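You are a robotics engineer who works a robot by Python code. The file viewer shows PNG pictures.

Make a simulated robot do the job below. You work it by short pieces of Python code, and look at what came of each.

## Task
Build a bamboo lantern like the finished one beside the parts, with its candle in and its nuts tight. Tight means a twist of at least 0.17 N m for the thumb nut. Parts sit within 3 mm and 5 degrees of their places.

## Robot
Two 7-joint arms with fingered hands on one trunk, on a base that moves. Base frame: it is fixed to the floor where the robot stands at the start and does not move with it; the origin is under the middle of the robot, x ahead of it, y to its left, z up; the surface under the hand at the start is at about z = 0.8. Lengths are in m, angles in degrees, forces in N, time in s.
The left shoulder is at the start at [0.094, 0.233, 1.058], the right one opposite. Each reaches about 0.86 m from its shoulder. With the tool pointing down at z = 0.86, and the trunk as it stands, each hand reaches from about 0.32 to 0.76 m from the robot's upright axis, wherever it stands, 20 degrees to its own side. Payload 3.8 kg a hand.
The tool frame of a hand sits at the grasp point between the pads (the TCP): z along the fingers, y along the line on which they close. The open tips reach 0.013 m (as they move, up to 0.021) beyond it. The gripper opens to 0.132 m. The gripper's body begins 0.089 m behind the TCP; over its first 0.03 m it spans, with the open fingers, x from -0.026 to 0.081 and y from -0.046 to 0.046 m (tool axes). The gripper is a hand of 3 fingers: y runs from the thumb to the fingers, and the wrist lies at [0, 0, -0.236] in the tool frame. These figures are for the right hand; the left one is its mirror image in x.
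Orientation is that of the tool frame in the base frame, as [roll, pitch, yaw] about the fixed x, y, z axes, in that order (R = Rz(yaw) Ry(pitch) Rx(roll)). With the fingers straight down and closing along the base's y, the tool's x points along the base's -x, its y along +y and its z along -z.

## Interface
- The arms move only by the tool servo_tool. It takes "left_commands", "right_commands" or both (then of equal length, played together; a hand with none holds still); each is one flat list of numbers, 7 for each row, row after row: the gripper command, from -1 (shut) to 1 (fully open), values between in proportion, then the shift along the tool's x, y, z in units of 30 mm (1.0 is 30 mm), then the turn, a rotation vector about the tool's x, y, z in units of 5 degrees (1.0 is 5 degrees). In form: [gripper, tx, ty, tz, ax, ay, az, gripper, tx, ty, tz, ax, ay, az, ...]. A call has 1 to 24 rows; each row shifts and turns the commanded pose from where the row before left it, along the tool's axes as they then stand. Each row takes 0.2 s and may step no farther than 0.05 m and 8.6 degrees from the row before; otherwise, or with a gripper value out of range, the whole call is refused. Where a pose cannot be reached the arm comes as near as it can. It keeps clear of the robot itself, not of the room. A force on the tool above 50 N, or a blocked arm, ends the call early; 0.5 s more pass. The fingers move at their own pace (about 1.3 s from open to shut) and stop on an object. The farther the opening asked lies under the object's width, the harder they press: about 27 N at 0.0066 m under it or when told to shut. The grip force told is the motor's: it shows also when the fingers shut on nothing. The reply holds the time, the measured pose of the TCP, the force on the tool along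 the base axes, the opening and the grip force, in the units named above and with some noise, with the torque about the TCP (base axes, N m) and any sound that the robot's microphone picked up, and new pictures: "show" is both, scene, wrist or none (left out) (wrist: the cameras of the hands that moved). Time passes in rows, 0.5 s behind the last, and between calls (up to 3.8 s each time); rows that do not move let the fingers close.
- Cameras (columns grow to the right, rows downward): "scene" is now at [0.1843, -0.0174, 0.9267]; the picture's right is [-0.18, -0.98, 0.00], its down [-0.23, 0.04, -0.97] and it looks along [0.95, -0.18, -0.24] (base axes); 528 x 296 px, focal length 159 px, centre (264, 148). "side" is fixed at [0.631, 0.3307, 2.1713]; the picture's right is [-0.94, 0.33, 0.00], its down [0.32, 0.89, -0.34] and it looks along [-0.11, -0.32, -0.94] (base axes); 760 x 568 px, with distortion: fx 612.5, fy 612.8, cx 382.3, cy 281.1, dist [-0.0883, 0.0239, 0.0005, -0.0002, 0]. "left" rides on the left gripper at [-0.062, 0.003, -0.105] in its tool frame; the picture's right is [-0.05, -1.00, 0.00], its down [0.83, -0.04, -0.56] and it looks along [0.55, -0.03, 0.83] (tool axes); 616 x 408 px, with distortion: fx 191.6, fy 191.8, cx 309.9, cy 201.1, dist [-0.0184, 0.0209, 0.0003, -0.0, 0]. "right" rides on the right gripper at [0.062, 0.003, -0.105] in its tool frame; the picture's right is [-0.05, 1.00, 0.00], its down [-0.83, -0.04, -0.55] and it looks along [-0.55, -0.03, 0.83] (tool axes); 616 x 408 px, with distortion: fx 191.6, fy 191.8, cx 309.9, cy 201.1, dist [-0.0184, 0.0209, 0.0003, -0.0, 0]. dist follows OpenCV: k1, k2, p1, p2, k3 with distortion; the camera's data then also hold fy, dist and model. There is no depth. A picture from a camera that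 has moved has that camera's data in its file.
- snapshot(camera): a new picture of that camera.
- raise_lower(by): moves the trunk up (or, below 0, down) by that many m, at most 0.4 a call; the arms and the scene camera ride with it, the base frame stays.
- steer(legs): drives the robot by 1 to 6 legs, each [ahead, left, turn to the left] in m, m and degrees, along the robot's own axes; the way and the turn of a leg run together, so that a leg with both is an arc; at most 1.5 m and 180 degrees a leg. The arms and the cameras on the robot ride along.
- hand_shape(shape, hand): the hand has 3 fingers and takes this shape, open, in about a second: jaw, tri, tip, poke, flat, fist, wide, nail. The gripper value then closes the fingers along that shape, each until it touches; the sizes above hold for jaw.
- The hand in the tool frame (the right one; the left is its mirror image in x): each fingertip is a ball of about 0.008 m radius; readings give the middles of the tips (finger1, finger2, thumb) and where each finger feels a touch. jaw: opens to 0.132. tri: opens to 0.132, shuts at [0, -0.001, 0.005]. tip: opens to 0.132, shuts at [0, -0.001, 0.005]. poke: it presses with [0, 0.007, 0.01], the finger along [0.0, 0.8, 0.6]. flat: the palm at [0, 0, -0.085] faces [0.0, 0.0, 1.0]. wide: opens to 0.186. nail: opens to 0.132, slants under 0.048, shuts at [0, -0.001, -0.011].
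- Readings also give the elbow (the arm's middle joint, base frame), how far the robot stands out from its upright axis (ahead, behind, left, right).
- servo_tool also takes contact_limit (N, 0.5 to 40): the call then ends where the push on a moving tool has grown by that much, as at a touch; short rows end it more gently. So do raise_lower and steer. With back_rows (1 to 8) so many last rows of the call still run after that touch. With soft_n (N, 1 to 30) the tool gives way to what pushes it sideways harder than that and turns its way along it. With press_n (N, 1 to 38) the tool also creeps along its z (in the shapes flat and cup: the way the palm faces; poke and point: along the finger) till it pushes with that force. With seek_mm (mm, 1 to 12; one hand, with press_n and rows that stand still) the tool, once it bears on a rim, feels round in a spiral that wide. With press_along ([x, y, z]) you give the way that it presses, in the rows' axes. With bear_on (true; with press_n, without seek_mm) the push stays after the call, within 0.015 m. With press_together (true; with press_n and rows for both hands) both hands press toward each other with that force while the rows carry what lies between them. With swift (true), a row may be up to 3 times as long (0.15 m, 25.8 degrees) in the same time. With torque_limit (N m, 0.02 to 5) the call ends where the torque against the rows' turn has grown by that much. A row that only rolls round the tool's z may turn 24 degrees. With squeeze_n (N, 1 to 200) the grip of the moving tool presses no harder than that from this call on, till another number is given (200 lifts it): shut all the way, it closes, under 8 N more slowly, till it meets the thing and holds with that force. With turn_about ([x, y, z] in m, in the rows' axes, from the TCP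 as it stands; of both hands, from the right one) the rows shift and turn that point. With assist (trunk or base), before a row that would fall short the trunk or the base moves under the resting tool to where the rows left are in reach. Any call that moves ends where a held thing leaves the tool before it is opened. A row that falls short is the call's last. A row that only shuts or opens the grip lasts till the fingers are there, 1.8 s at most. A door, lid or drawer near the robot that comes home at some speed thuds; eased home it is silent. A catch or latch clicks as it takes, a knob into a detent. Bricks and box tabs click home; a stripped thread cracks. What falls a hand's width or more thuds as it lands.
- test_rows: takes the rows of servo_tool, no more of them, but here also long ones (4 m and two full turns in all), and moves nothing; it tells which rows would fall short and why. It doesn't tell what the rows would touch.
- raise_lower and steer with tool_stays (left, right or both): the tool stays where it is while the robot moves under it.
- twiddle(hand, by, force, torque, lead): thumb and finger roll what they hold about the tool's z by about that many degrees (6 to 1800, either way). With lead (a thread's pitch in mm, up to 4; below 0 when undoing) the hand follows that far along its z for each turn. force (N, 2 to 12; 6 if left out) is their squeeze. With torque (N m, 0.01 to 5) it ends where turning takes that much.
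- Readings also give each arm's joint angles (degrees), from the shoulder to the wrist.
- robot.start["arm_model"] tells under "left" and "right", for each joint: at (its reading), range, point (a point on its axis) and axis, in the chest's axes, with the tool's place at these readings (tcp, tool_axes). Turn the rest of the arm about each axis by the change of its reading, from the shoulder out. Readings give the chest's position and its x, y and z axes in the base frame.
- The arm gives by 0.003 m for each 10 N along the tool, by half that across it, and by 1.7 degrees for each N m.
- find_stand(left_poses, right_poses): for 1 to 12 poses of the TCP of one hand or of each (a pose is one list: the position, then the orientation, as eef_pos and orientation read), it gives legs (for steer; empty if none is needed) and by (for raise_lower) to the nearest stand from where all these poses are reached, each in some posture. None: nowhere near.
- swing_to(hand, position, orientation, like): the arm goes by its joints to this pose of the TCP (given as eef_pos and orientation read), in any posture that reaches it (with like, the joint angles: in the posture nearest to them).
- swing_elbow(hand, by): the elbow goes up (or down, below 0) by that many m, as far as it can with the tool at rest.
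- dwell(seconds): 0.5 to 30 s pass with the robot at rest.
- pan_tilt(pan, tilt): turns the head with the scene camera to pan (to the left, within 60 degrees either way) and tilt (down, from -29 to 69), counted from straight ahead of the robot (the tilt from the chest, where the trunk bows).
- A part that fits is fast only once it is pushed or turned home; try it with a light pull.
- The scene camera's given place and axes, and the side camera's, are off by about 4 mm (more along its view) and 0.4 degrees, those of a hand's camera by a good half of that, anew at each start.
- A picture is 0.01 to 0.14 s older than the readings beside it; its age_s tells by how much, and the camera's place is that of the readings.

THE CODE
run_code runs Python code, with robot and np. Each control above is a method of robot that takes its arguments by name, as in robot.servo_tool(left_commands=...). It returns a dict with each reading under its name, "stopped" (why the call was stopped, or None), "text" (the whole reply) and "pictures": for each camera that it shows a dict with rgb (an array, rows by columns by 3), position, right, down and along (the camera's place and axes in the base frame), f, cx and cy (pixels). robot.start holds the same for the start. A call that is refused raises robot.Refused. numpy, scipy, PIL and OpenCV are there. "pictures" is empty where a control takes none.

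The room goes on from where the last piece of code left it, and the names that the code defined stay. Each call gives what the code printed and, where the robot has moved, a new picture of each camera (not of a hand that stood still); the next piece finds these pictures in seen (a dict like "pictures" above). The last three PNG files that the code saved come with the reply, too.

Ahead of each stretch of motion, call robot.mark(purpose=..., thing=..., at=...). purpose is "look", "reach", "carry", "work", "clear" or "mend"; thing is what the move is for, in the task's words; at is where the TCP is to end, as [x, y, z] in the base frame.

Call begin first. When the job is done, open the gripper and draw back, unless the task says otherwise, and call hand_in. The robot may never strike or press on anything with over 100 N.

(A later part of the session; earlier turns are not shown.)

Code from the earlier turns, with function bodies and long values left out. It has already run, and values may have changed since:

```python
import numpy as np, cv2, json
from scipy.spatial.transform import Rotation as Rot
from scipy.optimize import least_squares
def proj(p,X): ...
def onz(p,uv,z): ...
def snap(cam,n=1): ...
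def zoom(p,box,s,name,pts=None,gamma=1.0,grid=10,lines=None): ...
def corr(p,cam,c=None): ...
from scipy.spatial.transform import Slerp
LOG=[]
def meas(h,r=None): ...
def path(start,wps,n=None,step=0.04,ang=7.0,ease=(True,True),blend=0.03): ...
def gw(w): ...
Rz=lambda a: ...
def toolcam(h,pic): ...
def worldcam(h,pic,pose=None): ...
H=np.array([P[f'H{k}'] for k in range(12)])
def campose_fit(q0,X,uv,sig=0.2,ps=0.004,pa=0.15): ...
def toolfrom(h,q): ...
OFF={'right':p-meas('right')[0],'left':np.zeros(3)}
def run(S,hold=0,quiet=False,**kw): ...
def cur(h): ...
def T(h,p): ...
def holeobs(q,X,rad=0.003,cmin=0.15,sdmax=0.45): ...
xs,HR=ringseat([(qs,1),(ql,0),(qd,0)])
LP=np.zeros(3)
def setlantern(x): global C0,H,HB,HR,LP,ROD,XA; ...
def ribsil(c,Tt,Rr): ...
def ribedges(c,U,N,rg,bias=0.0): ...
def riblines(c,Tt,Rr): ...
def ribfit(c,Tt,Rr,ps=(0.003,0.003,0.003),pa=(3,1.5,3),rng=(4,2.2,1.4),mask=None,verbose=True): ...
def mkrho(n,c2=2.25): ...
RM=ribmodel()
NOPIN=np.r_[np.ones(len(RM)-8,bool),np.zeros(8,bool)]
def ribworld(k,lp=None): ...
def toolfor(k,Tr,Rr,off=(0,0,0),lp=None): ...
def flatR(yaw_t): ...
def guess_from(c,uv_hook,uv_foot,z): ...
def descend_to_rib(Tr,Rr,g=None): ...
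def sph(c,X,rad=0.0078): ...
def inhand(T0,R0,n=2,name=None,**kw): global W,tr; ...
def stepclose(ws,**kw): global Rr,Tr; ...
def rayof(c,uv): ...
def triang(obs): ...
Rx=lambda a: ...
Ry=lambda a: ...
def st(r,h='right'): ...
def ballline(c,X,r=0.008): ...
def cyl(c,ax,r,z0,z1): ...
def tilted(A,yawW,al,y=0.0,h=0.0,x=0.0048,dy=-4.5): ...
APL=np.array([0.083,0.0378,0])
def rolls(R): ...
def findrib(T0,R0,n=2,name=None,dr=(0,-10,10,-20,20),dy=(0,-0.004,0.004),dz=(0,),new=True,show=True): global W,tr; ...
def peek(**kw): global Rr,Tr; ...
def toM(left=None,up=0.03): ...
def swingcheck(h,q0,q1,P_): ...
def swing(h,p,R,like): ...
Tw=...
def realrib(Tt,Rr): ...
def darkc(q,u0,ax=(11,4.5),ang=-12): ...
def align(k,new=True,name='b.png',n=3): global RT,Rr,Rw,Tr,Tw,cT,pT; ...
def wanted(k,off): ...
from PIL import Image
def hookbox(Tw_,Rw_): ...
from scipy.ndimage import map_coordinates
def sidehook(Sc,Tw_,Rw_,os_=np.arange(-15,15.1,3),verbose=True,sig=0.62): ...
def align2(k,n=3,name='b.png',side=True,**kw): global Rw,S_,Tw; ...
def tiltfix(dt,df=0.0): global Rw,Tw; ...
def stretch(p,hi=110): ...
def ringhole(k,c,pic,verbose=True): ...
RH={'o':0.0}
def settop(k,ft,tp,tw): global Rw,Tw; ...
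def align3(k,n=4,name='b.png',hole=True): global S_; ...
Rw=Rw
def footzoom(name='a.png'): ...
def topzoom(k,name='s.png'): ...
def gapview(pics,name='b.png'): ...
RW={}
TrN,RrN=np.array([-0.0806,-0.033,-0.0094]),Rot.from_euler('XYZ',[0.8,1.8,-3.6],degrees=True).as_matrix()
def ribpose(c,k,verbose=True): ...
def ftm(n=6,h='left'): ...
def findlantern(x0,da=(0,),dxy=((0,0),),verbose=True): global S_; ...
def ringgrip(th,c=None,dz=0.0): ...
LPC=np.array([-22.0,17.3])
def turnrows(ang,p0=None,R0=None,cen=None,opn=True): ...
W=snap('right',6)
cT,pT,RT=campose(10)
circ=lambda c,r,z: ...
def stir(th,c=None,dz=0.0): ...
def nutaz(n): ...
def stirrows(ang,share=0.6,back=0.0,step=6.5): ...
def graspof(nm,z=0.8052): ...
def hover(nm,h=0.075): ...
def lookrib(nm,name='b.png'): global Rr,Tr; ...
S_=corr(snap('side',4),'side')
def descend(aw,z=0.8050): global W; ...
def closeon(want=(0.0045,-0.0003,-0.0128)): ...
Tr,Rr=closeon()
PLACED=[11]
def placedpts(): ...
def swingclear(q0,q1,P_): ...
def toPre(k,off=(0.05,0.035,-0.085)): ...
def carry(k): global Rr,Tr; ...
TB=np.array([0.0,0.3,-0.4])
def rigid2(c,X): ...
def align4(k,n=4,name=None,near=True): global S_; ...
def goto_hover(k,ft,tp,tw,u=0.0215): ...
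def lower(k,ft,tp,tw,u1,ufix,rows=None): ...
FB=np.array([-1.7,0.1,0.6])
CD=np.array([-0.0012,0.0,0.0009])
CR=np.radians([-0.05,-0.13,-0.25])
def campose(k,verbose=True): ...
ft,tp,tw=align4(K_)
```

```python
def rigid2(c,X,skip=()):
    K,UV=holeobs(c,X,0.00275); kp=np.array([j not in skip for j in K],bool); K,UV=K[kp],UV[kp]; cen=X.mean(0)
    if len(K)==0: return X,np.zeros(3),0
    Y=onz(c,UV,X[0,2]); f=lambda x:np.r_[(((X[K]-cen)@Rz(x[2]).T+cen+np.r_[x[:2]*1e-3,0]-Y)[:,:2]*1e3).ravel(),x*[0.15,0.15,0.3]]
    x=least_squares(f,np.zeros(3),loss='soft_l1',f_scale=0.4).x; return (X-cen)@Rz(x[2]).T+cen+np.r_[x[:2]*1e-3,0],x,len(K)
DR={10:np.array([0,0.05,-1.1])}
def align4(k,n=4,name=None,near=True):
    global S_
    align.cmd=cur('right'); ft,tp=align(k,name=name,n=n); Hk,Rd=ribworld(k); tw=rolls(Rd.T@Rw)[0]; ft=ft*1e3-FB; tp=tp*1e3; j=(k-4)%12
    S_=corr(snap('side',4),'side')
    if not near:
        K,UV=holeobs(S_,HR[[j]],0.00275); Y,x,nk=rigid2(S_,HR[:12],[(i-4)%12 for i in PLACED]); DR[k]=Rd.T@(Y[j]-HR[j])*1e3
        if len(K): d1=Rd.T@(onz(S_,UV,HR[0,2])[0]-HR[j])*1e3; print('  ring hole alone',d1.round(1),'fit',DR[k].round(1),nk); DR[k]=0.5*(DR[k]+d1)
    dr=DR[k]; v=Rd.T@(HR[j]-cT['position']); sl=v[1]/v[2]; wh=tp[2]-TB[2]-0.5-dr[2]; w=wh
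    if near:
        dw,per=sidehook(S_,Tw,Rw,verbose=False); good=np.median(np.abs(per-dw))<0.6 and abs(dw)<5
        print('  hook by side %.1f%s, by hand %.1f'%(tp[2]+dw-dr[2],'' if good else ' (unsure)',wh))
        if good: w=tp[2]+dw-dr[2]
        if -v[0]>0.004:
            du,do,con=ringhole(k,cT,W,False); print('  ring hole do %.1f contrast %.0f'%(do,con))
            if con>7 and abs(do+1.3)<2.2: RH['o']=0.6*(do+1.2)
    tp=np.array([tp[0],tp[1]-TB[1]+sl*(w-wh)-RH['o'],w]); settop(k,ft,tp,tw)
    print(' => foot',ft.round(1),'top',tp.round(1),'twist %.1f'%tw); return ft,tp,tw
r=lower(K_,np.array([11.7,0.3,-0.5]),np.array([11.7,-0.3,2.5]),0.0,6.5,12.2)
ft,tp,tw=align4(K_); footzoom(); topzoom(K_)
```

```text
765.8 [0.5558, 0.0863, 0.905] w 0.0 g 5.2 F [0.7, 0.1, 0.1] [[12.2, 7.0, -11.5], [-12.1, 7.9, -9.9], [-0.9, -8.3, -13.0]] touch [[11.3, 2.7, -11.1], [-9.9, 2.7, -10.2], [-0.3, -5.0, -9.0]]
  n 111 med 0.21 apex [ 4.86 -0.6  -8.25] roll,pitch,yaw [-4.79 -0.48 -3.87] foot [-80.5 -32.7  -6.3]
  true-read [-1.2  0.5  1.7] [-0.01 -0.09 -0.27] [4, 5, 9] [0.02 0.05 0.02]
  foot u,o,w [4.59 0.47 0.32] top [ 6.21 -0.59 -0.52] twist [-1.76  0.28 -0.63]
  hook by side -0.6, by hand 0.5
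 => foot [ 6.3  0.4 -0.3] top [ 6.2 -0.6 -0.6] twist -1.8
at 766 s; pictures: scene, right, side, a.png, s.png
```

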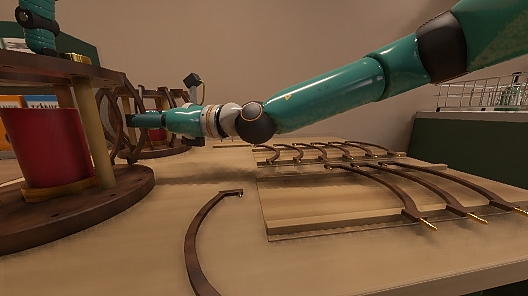

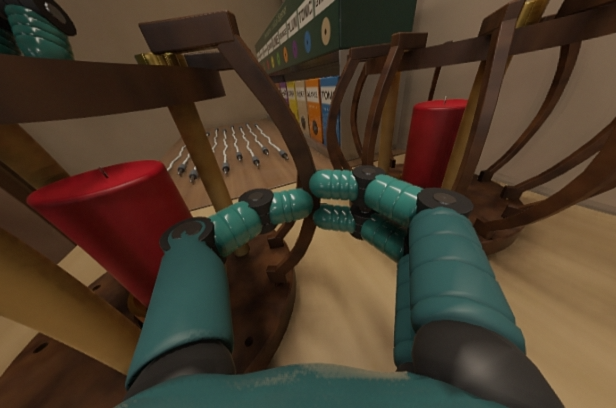

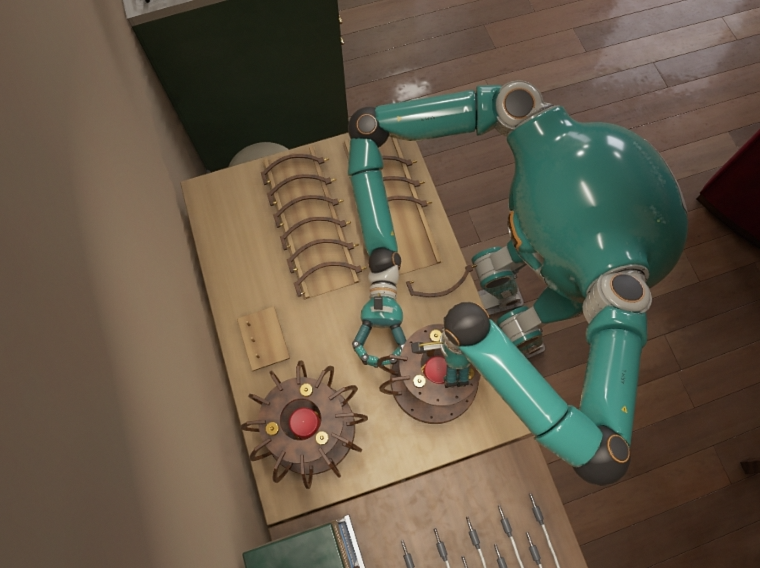

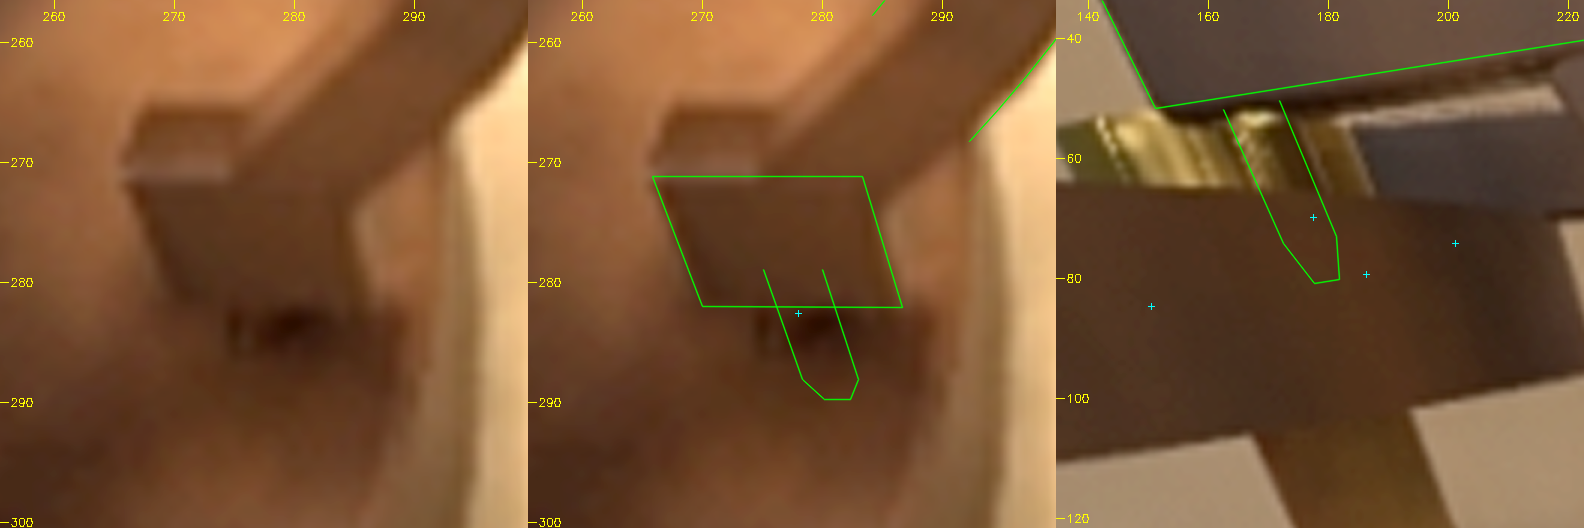

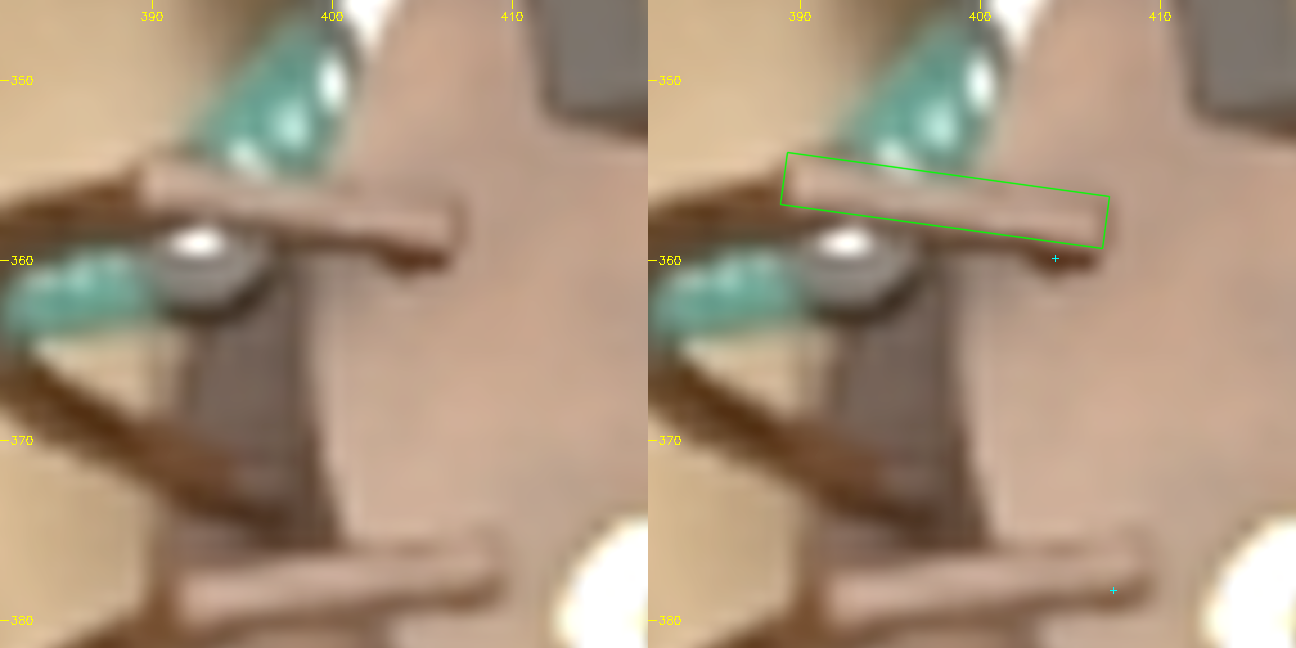

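```python
OPN=gw(0.018)
def finishrows(k,ft,tw,off=(0.055,0.035,-0.09)):
    pc,Rcm,g=cur('right'); Hk,Rd=ribworld(k); p1=pc+Rd@[-(ft[0]-0.3)*1e-3,0,-0.8*np.clip(tw,-4,4)*np.pi/180*0.045]
    n=max(1,int(np.ceil((ft[0]-0.3)/3.2))); SR=[(pc+(p1-pc)*(i+1)/n,Rcm,g) for i in range(n)]+[(p1,Rcm,gw(w)) for w in (0.007,0.013,0.018)]
    pP,RP=toolfor(k,TrN,RrN,off=off); pM=p1+Rd@[0.010,0.007,-0.033]; n0=len(SR)
    SR+=path((p1,Rcm,OPN),[(pM,Rcm,OPN),(T('right',pP),RP,OPN)],step=0.025,blend=0.02); return SR,n0,pP
def finish(k,ft,tw,SL=None,lag=2,**kw):
    SR,n0,pP=finishrows(k,ft,tw,**kw); robot.mark(purpose='clear',thing='rib',at=[float(x) for x in pP]); S={'right':SR}
    if SL is not None:
        SL=[cur('left')]*(n0+lag if lag is not None else 0)+SL; N=max(len(SL),len(SR)); S={'left':SL+[SL[-1]]*(N-len(SL)),'right':SR+[SR[-1]]*(N-len(SR))}
    r=run(S,quiet=True); print('t',r['clock'],'stopped',r['stopped']); 
    for h in S: st(r,h)
    if k not in PLACED: PLACED.append(k)
    return r
def afterturn(ang):
    x=findlantern(np.r_[LPC,ang],da=(0,-2.5,2.5,-5),dxy=[(0,0),tuple(LP[:2]-LPC),(3,0),(-3,0),(0,3),(0,-3)]); setlantern(x)
    print('twists',[(j,round(float(rolls(ribworld(j)[1].T@ribpose(S_,j,False)[1])[0]),1)) for j in PLACED])
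ANG=48.5; SL=stirrows(ANG,back=8); r=finish(K_,ft,tw,SL); afterturn(ANG)
```

```text
t 770.6 stopped None
770.6 [0.4265, 0.1195, 0.993] w 0.0671 g 0.1 F [0.1, -0.6, 0.6] [[-11.2, 42.0, 4.3], [12.0, 42.1, 4.7], [-0.2, -43.5, 4.0]] touch None
770.6 [0.5515, -0.0037, 0.9547] w 0.0182 g 0.0 F [-0.1, 0.0, 0.2] [[11.1, 17.1, -11.5], [-12.2, 16.8, -11.3], [0.3, -17.9, -12.7]] touch None
lantern [-22.33  16.38  48.59] n 14 good 8.6 med 0.42
twists [(11, -4.5), (10, 3.4)]
at 771 s; pictures: scene, right, left, side
```

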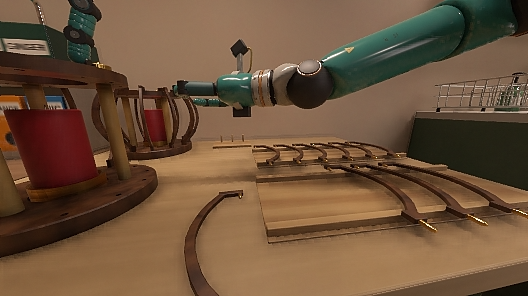

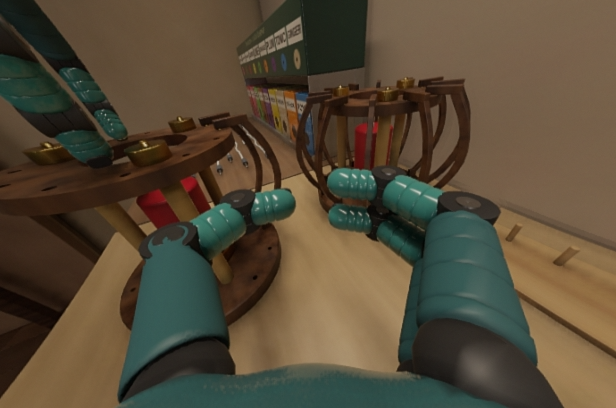

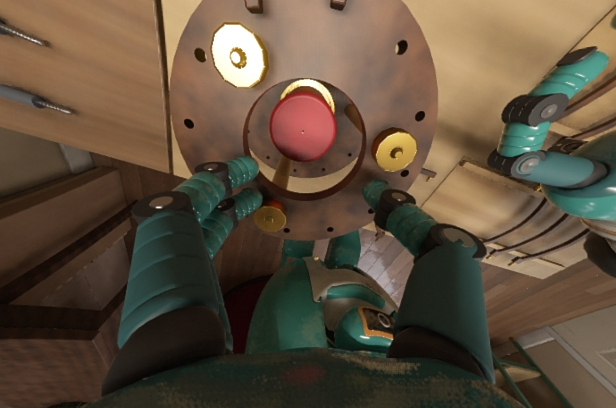

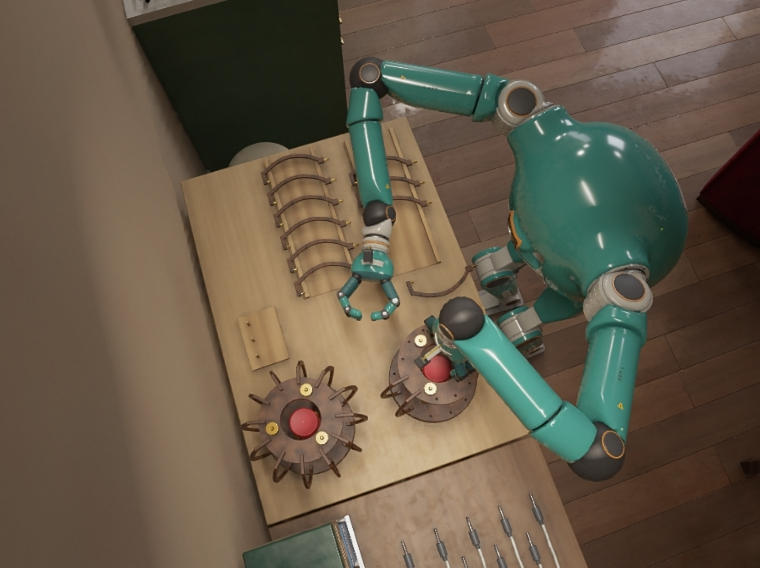

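```python
def remeasure(nm):
    c=corr(snap('side',4),'side'); T0,R0=RW[nm]
    T1,R1=ribfit(c,T0,R0,ps=(0.004,0.004,0.0003),pa=(0.3,0.3,3),rng=(2.5,1.5,1.0),mask=NOPIN,verbose=False); print('  side',nm,((T1+R1@APL-T0-R0@APL)*1e3).round(1),ribfit.info)
    if ribfit.info[0]>110: RW[nm]=(T1,R1)
def pick(nm):
    global Tr,Rr
    remeasure(nm); hover(nm); aw=lookrib(nm,None); assert ribfit.info[0]>105 and np.linalg.norm((aw-(RW[nm][0]+RW[nm][1]@APL-OFF['right']))[:2])<0.008
    Tr,Rr=descend(aw,z=float(np.clip(aw[2]-0.0138,0.8035,0.8055))); ap=Tr+Rr@APL; assert ribfit.info[0]>100 and abs(ap[1])<0.004 and -0.018<ap[2]<-0.009
    Tr,Rr=closeon((0.0045,-0.0003,-0.0143)); r=LOG[-1]; t=r.get('right_touch'); assert t is not None and all(x is not None and not isinstance(x,str) for x in t) and r['right_gripper_width']>0.003
K_=9; pick('N4')
```

```text
side N4 [-0.4  0.1 -0. ] (np.int64(74), np.float64(0.13335030096494066))
  swing [100. 111. -66. 132. -76.  84. -37.] [0.851 0.137 0.228]
t 773.8 stopped: None
  right [0.3766, -0.4335, 0.8809] [178.0, -0.3, -6.0] F [1.1, -0.4, 0.5] T [-0.02, -0.01, 0.01] w 0.0182 g 0.1 q [107.0, 111.0, -72.4, 131.9, -76.1, 84.9, -37.2]
  n 137 med 0.17 apex [ 3.23 -1.27 63.88] roll,pitch,yaw [ 1.36 -1.1  -4.03] foot [-82.2 -33.1  61.5]
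  apex by reading [ 0.38   -0.4348  0.817 ] yaw -2.0 side [ 0.3826 -0.4321  0.8216] cmd-read [ 1.   0.3 -0.7]
775.3 [0.3763, -0.4334, 0.8027] w 0.0182 g 0.1 F [0.6, 0.1, -0.1] [[11.1, 17.1, -11.5], [-12.2, 16.8, -11.3], [0.3, -17.9, -12.7]] touch None
  n 126 med 0.29 apex [  3.75   1.75 -13.8 ] roll,pitch,yaw [ 2.05 -0.15 -3.57] foot [-81.4 -30.8 -15.2]
778.0 [0.3748, -0.4359, 0.803] w 0.0061 g 5.1 F [-0.2, 0.2, -0.2] [[11.4, 10.2, -12.2], [-11.3, 10.2, -10.8], [-0.4, -11.3, -13.5]] touch [[10.2, 3.5, -12.0], [-9.5, 3.1, -12.0], [0.0, -3.8, -12.5]]
  n 110 med 0.21 apex [  8.52  -1.19 -13.54] roll,pitch,yaw [ 1.29 -3.49 -6.19] foot [-77.9 -29.7 -19.5]
at 778 s; pictures: scene, right, side, b.png
```

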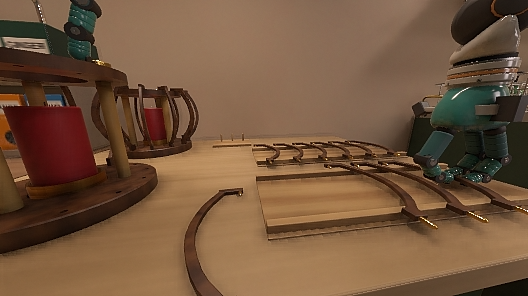

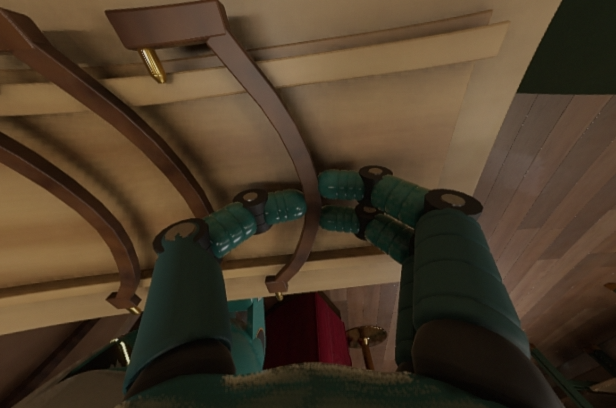

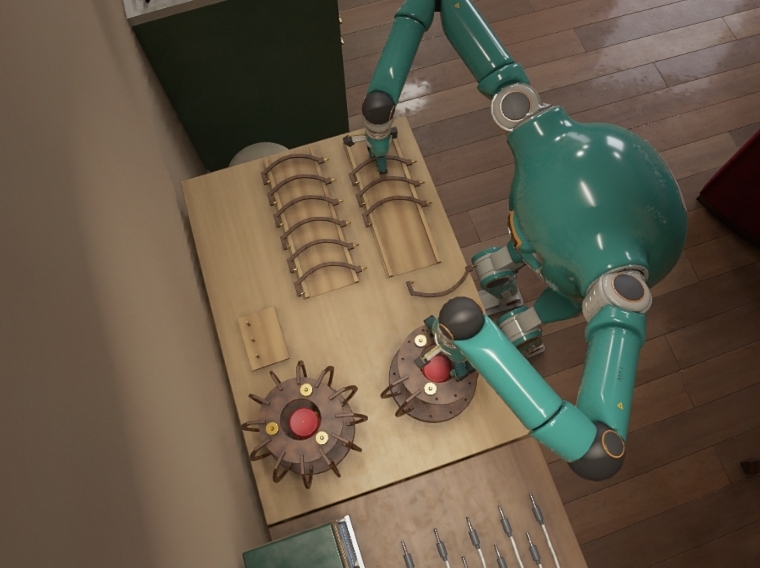

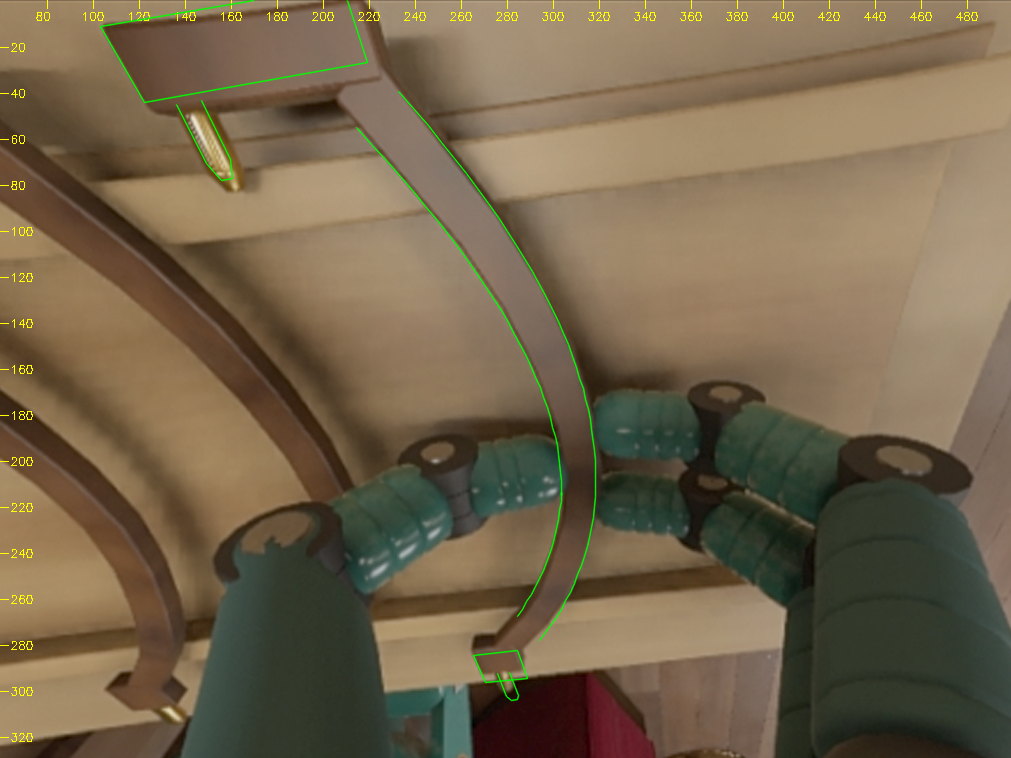

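```python
W=snap('right',8); tr=toolcam('right',W); KEEP={'rack_held':(W,tr)}
def poseof(ap,rpy_): 
    R=Rot.from_euler('XYZ',rpy_,degrees=True).as_matrix(); return np.array(ap)*1e-3-R@APL,R
out=[]
for ax in (4,5.5,7):
  for az in (-14.5,-12.5):
    for pit in (-1.5,0,1.5):
        T1,R1=ribfit(tr,*poseof([ax,-0.5,az],[2,pit,-4.3]),pa=(6,3,4),ps=(0.004,0.004,0.003),rng=(4,2.2,1.4,1.0),mask=NOPIN,verbose=False)
        Xl,U,N=ribsil(tr,T1,R1); Uo,ok,wt=ribedges(tr,U,N,1.5); e=((Uo-U)*N).sum(1); sc=(np.exp(-0.5*(e/0.5)**2)*ok*NOPIN).sum()
        out.append((sc,T1,R1)); print(round(sc,1),((T1+R1@APL)*1e3).round(1),rolls(R1).round(1),ribfit.info[0],round(ribfit.info[1],2))
sc,T1,R1=max(out,key=lambda t:t[0]); Xl,U,N=ribsil(tr,T1,R1); Uo,ok,wt=ribedges(tr,U,N,2.2)
im=zoom(W,(95,0,275,130),7,None,None,0.7,20); 
for u,v,o in zip(U,Uo,ok):
    f=lambda p:(int((p[0]-95)*7+3),int(p[1]*7+3)); cv2.circle(im,f(u),2,(0,255,0),-1)
    if o: cv2.circle(im,f(v),2,(255,0,0),-1)
Image.fromarray(im).save('a.png')
im=zoom(W,(250,130,340,310),6,None,None,0.7,20); 
for u,v,o in zip(U,Uo,ok):
    f=lambda p:(int((p[0]-250)*6+2.5),int((p[1]-130)*6+2.5)); cv2.circle(im,f(u),2,(0,255,0),-1)
    if o: cv2.circle(im,f(v),2,(255,0,0),-1)
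Image.fromarray(im).save('b.png')
```

```text
77.0 [  4.6  -0.5 -12.3] [ 3.6 -0.6 -4.2] 104 0.19
80.5 [  6.2  -0.8 -12.5] [ 3.5 -2.5 -5.1] 105 0.25
79.0 [  5.   -0.4 -13.3] [ 2.3 -0.4 -4.1] 109 0.25
75.5 [  5.5  -0.6 -11.6] [ 4.7 -2.3 -4.9] 98 0.27
76.8 [  4.6  -0.5 -12.3] [ 3.6 -0.6 -4.2] 104 0.18
79.0 [  4.9  -0.4 -13.4] [ 2.3 -0.4 -4.1] 109 0.25
73.5 [  5.4  -0.4 -14.2] [ 1.4 -0.3 -4.1] 105 0.27
78.1 [  8.5  -1.2 -13.6] [ 1.3 -3.5 -6.2] 101 0.17
60.5 [  6.5  -0.6 -14. ] [ 2.7 -0.5 -4.7] 94 0.22
79.0 [  5.   -0.4 -13.3] [ 2.3 -0.4 -4.1] 109 0.25
73.3 [  5.4  -0.4 -14.2] [ 1.4 -0.2 -4.1] 105 0.27
66.0 [  6.   -0.7 -14. ] [ 1.2 -0.8 -4.5] 102 0.23
75.9 [  6.3  -0.3 -15.2] [ 0.1 -0.2 -4.3] 98 0.19
75.6 [  6.3  -0.3 -15.2] [ 0.1 -0.2 -4.3] 97 0.19
76.0 [  4.6  -0.4 -12.3] [ 3.5 -0.6 -4.1] 104 0.22
75.8 [  6.3  -0.3 -15.2] [ 0.1 -0.2 -4.3] 97 0.2
76.0 [  6.3  -0.3 -15.2] [ 0.  -0.2 -4.3] 97 0.18
70.9 [  8.2  -1.  -13.3] [ 0.4 -2.  -6.1] 101 0.17
at 778 s; pictures: a.png, b.png
```

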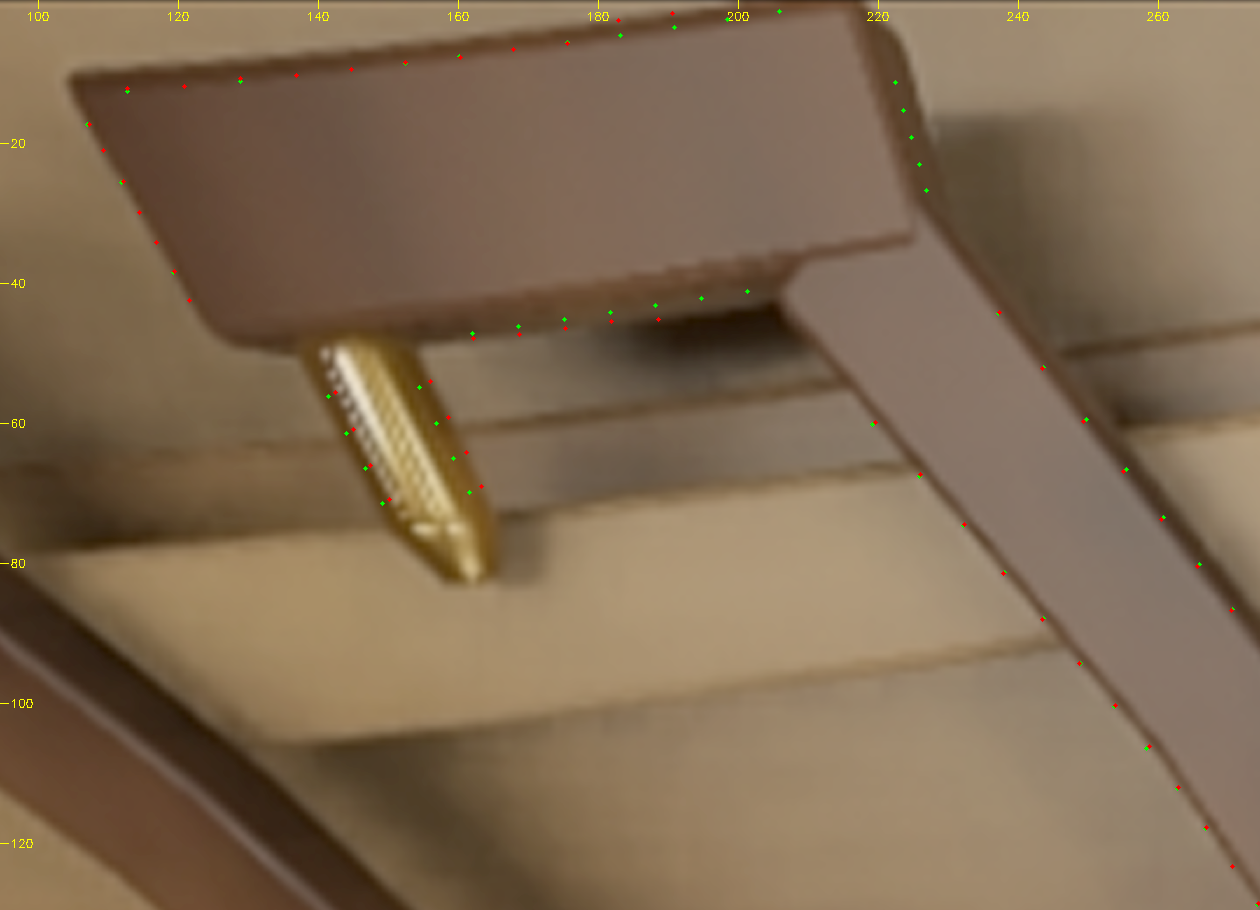

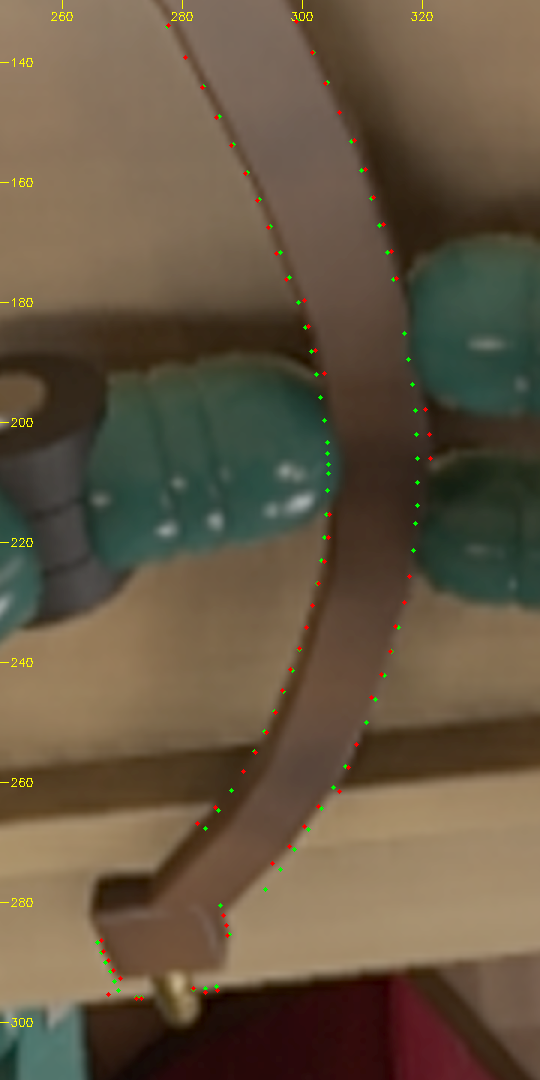

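```python
def findrib(T0,R0,n=2,name=None,dr=(0,-10,10,-20,20),dy=(0,-0.004,0.004),dz=(0,),new=True,show=True):
    global W,tr
    if new: W=snap('right',n); tr=toolcam('right',W)
    ap=T0+R0@APL; cand=[]
    def score(T1,R1):
        Xl,U,N=ribsil(tr,T1,R1); Uo,ok,wt=ribedges(tr,U,N,1.5); e=((Uo-U)*N).sum(1); return (np.exp(-0.5*(e/0.6)**2)*ok*NOPIN*np.where(RM[:,0]>152,1.6,1)).sum()
    def one(a,Rg,rng):
        T1,R1=ribfit(tr,a-Rg@APL,Rg,pa=(6,2,3),ps=(0.004,0.004,0.003),rng=rng,mask=NOPIN,verbose=False); cand.append((score(T1,R1),T1,R1,ribfit.info))
    for a in dr:
        for y in dy: one(ap+[0,y,0],Rx(a)@R0,(9,6,4,2.2,1.4))
    one(ap,R0,(4,2.2,1.4)); _,T1,R1,_=max(cand,key=lambda t:t[0]); a1=T1+R1@APL
    for dx,dp in ((1.5,0),(-1.5,0),(0,1.5),(0,-1.5),(-1.5,1.5)): one(a1+[dx*1e-3,0,0],R1@Ry(dp),(4,2.2,1.4))
    sc,T1,R1,ribfit.info=max(cand,key=lambda t:t[0])
    if show: print('  n %d med %.2f'%ribfit.info,'score %.0f'%sc,'apex',((T1+R1@APL)*1e3).round(2),'roll,pitch,yaw',rolls(R1).round(2),'foot',(T1*1e3).round(1))
    if name: zoom(W,(60,0,500,330),2.3,name,None,0.7,20,riblines(tr,T1,R1))
    return T1,R1
Tr,Rr=poseof([5,-0.4,-13.3],[2.3,-0.4,-4.1])
carry(K_); r=toPre(K_); ft,tp,tw=align4(K_,near=False,name='b.png')
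```

```text
rows 17 rib z [0.825 0.846 0.863 0.875 0.886 0.898 0.909 0.92  0.929 0.932 0.93  0.928 0.925 0.921 0.918 0.916 0.915]
781.7 [0.519, -0.0985, 0.9452] w 0.0055 g 5.1 F [-0.2, -0.4, -0.3] [[12.0, 9.1, -11.2], [-11.3, 10.2, -10.8], [-0.4, -11.3, -13.5]] touch [[10.5, 2.5, -11.8], [-10.2, 2.7, -12.2], [0.0, -4.3, -13.6]]
  n 113 med 0.25 score 102 apex [  4.95  -0.74 -12.46] roll,pitch,yaw [ 2.59 -0.86 -5.92] foot [-81.5 -29.7 -15.1]
  swing [ 112.   61.  -96.  116.  -54.  -29. -122.] [0.894 0.129 0.222] [0.857 0.125 0.239] ribs 0.127
784.1 [0.5589, -0.0014, 0.9509] w 0.0056 g 5.2 F [0.1, 0.8, -0.7] [[12.2, 10.5, -12.5], [-11.3, 10.2, -10.8], [-0.4, -11.3, -13.5]] touch [[10.4, 3.0, -11.7], [-9.2, 3.2, -12.9], [0.0, -3.6, -13.0]]
  n 113 med 0.24 score 105 apex [  5.2   -0.75 -14.06] roll,pitch,yaw [ 2.05  0.19 -5.37] foot [-81.  -30.6 -14.8]
  true-read [-1.8 -0.4  0.6] [-0.01  0.08 -0.42] [4, 5, 8, 9] [0.1  0.07 0.23 0.11]
  foot u,o,w [ 50.42  34.49 -82.78] top [ 52.35  36.38 -85.32] twist [-1.21  0.93  0.44]
  ring hole alone [-0.3  0.6 -0.7] fit [ 0.   0.5 -0.5] 6
 => foot [ 52.1  34.4 -83.4] top [ 52.3  35.6 -84.8] twist -1.2
at 784 s; pictures: scene, right, side, b.png
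```

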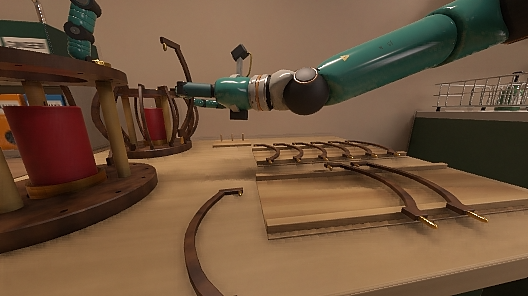

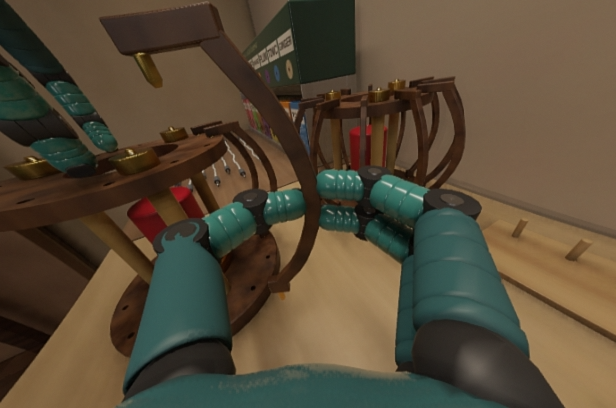

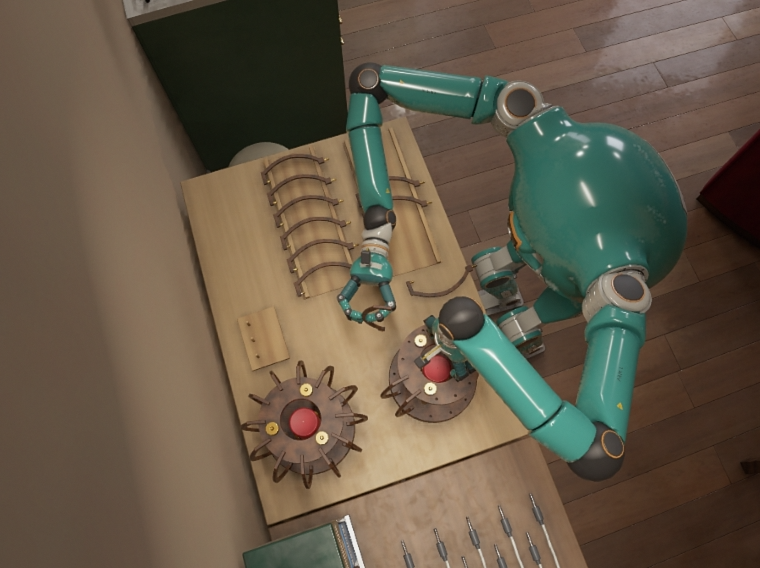

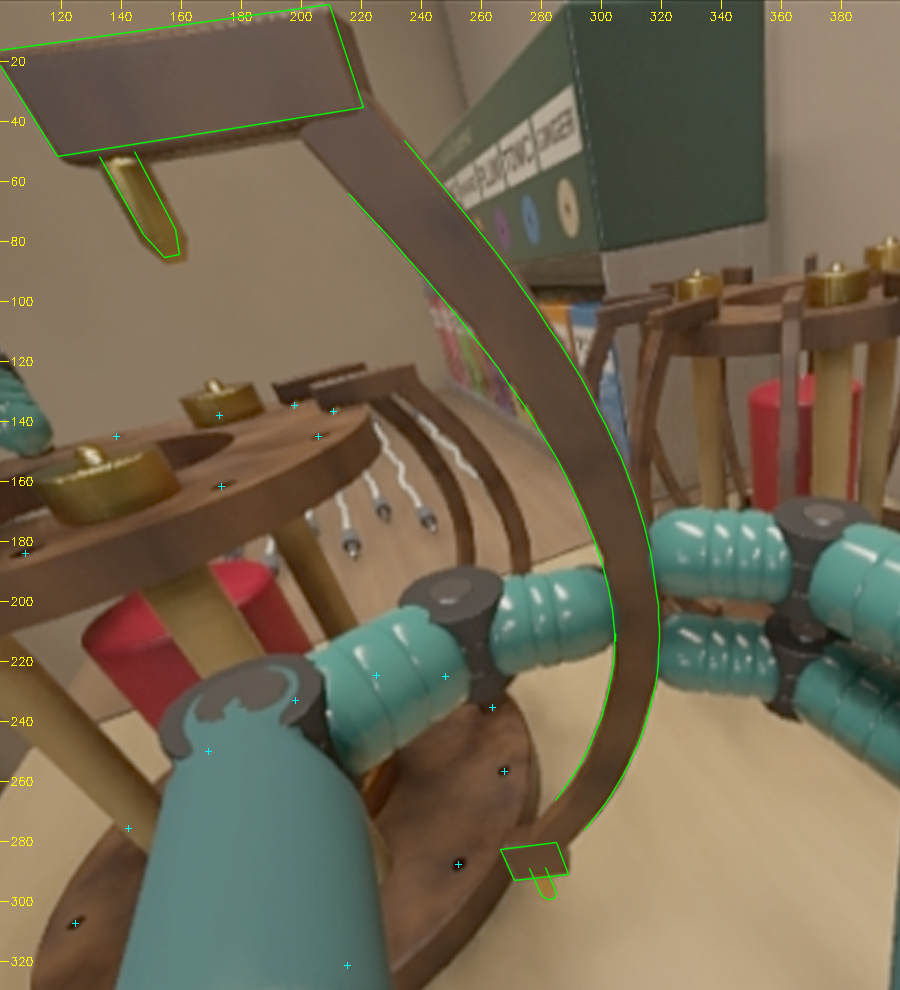

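```python
def pintip(k,utop,verbose=True):
    """foot pin's tip against its hole (o,w in mm), from its pixel place and the hook's height"""
    im=W['rgb'].astype(float); f=(im[...,1]-im[...,2])/(im.sum(2)+15); f=cv2.GaussianBlur(f,(0,0),0.5)
    a=proj(tr,Tr+Rr@[-0.0085,0,0])[0]; b=proj(tr,Tr+Rr@[-0.0145,0,0])[0]; t=(b-a)/np.linalg.norm(b-a); nn=np.array([t[1],-t[0]])
    g=lambda P_:map_coordinates(f,[P_[...,1],P_[...,0]],order=1); ss=np.arange(-6,6.01,0.1)
    pr=np.mean([g(a+t*l+ss[:,None]*nn) for l in (0,1,2,3)],0); hi=pr[35:86].max(); lo=np.median(np.r_[pr[:12],pr[-12:]]); w=np.clip(pr-(hi+lo)/2,0,None); s0=(w*ss).sum()/(w.sum()+1e-9)
    ls=np.arange(0,11,0.1); pl=np.mean([g(a+nn*(s0+d)+ls[:,None]*t) for d in (-0.6,0,0.6)],0); i=np.argmax((pl<(hi+lo)/2)&(ls>1.5)); tip=a+nn*s0+t*(ls[i]-1.0)
    Hk,Rd=ribworld(k); e=Rd.T@(onz(cT,tip,Hk[2]+(utop-16.0)*1e-3)[0]-Hk)*1e3; pintip.uv=tip
    if verbose: print('  pin tip px',tip.round(1),'(model %s)'%proj(tr,Tr+Rr@[-0.0155,0,0])[0].round(1),'contrast %.2f'%(hi-lo),'-> h,o,w',e.round(1))
    return e,hi-lo
r=goto_hover(K_,ft,tp,tw); ft,tp,tw=align4(K_); e,con=pintip(K_,tp[0]); footzoom(); topzoom(K_)
```

```text
785.7 [0.5629, 0.0898, 0.9198] w 0.0056 g 4.7 F [-1.3, -0.4, -0.2] [[12.2, 10.5, -12.5], [-11.3, 10.2, -10.8], [-0.4, -11.3, -13.5]] touch [[9.9, 2.8, -11.7], [-9.5, 2.9, -12.8], [-0.1, -4.3, -13.0]]
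  n 118 med 0.22 score 105 apex [  5.31  -0.64 -12.57] roll,pitch,yaw [ 3.05 -0.16 -5.85] foot [-81.1 -29.7 -14.4]
  true-read [-1.1 -0.5  0.6] [-0.08 -0.13 -0.25] [9] [0.06]
  foot u,o,w [19.09  1.09  1.31] top [20.88  1.28  0.43] twist [ 0.01  0.21 -0.22]
  hook by side 0.1, by hand 0.9
  ring hole do 0.1 contrast 22
 => foot [20.8  1.   0.7] top [20.9  0.7  0.1] twist 0.0
  pin tip px [282.5 297.7] (model [284.3 298.8]) contrast 0.09 -> h,o,w [ 4.9 -0.1  1.7]
at 786 s; pictures: scene, right, side, a.png, s.png
```

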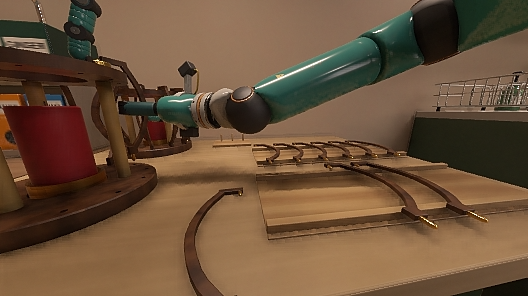

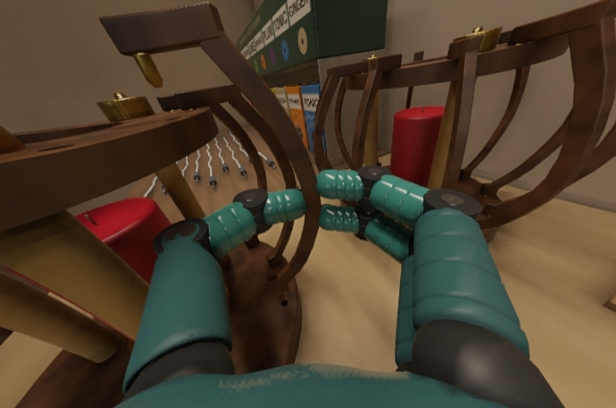

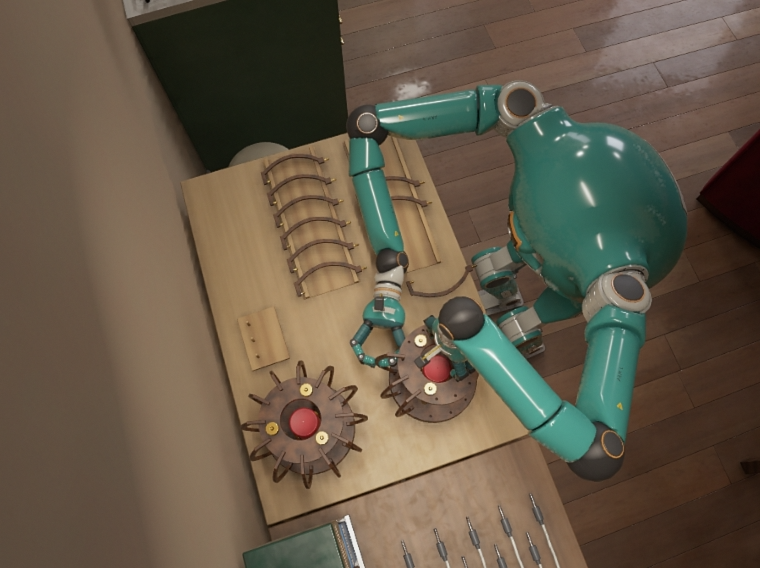

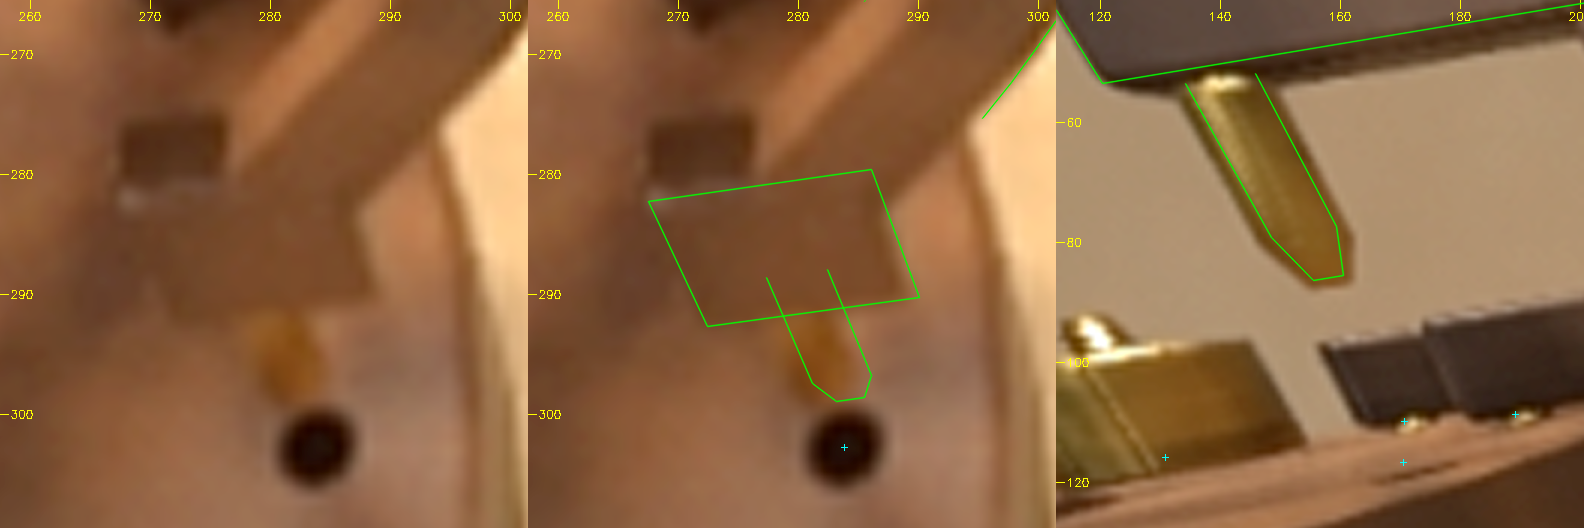

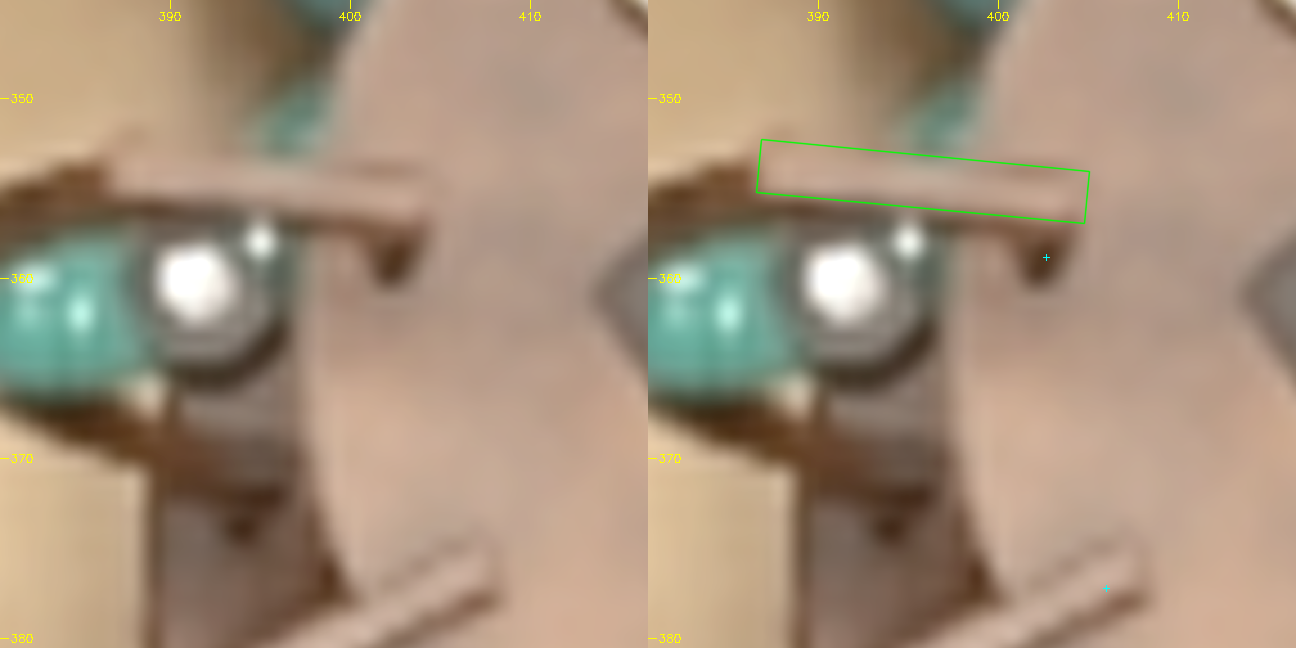

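```python
r=lower(K_,np.array([21.2,0.1,0.6]),np.array([21.2,0.5,0.1]),0.0,12.8,18.5)
ft,tp,tw=align4(K_); footzoom(); topzoom(K_)
```

```text
786.8 [0.562, 0.0914, 0.9126] w 0.0053 g 5.0 F [0.4, 0.9, 0.0] [[12.7, 9.5, -12.2], [-12.0, 9.2, -13.0], [-0.3, -10.0, -12.5]] touch [None, [-10.7, 2.7, -12.2], [0.8, -3.9, -12.8]]
  n 114 med 0.21 score 104 apex [  4.45  -0.62 -13.24] roll,pitch,yaw [ 4.59  0.13 -5.32] foot [-81.7 -30.5 -15.4]
  true-read [-0.2 -1.3  0. ] [-0.1  -0.15 -0.26] [9] [0.14]
  foot u,o,w [10.57  0.62  0.51] top [12.36  0.87 -1.24] twist [ 1.72  0.37 -0.2 ]
  hook by side 0.3, by hand -0.7
 => foot [12.3  0.5 -0.1] top [12.4 -0.9  0.3] twist 1.7
at 787 s; pictures: scene, right, side, a.png, s.png
```

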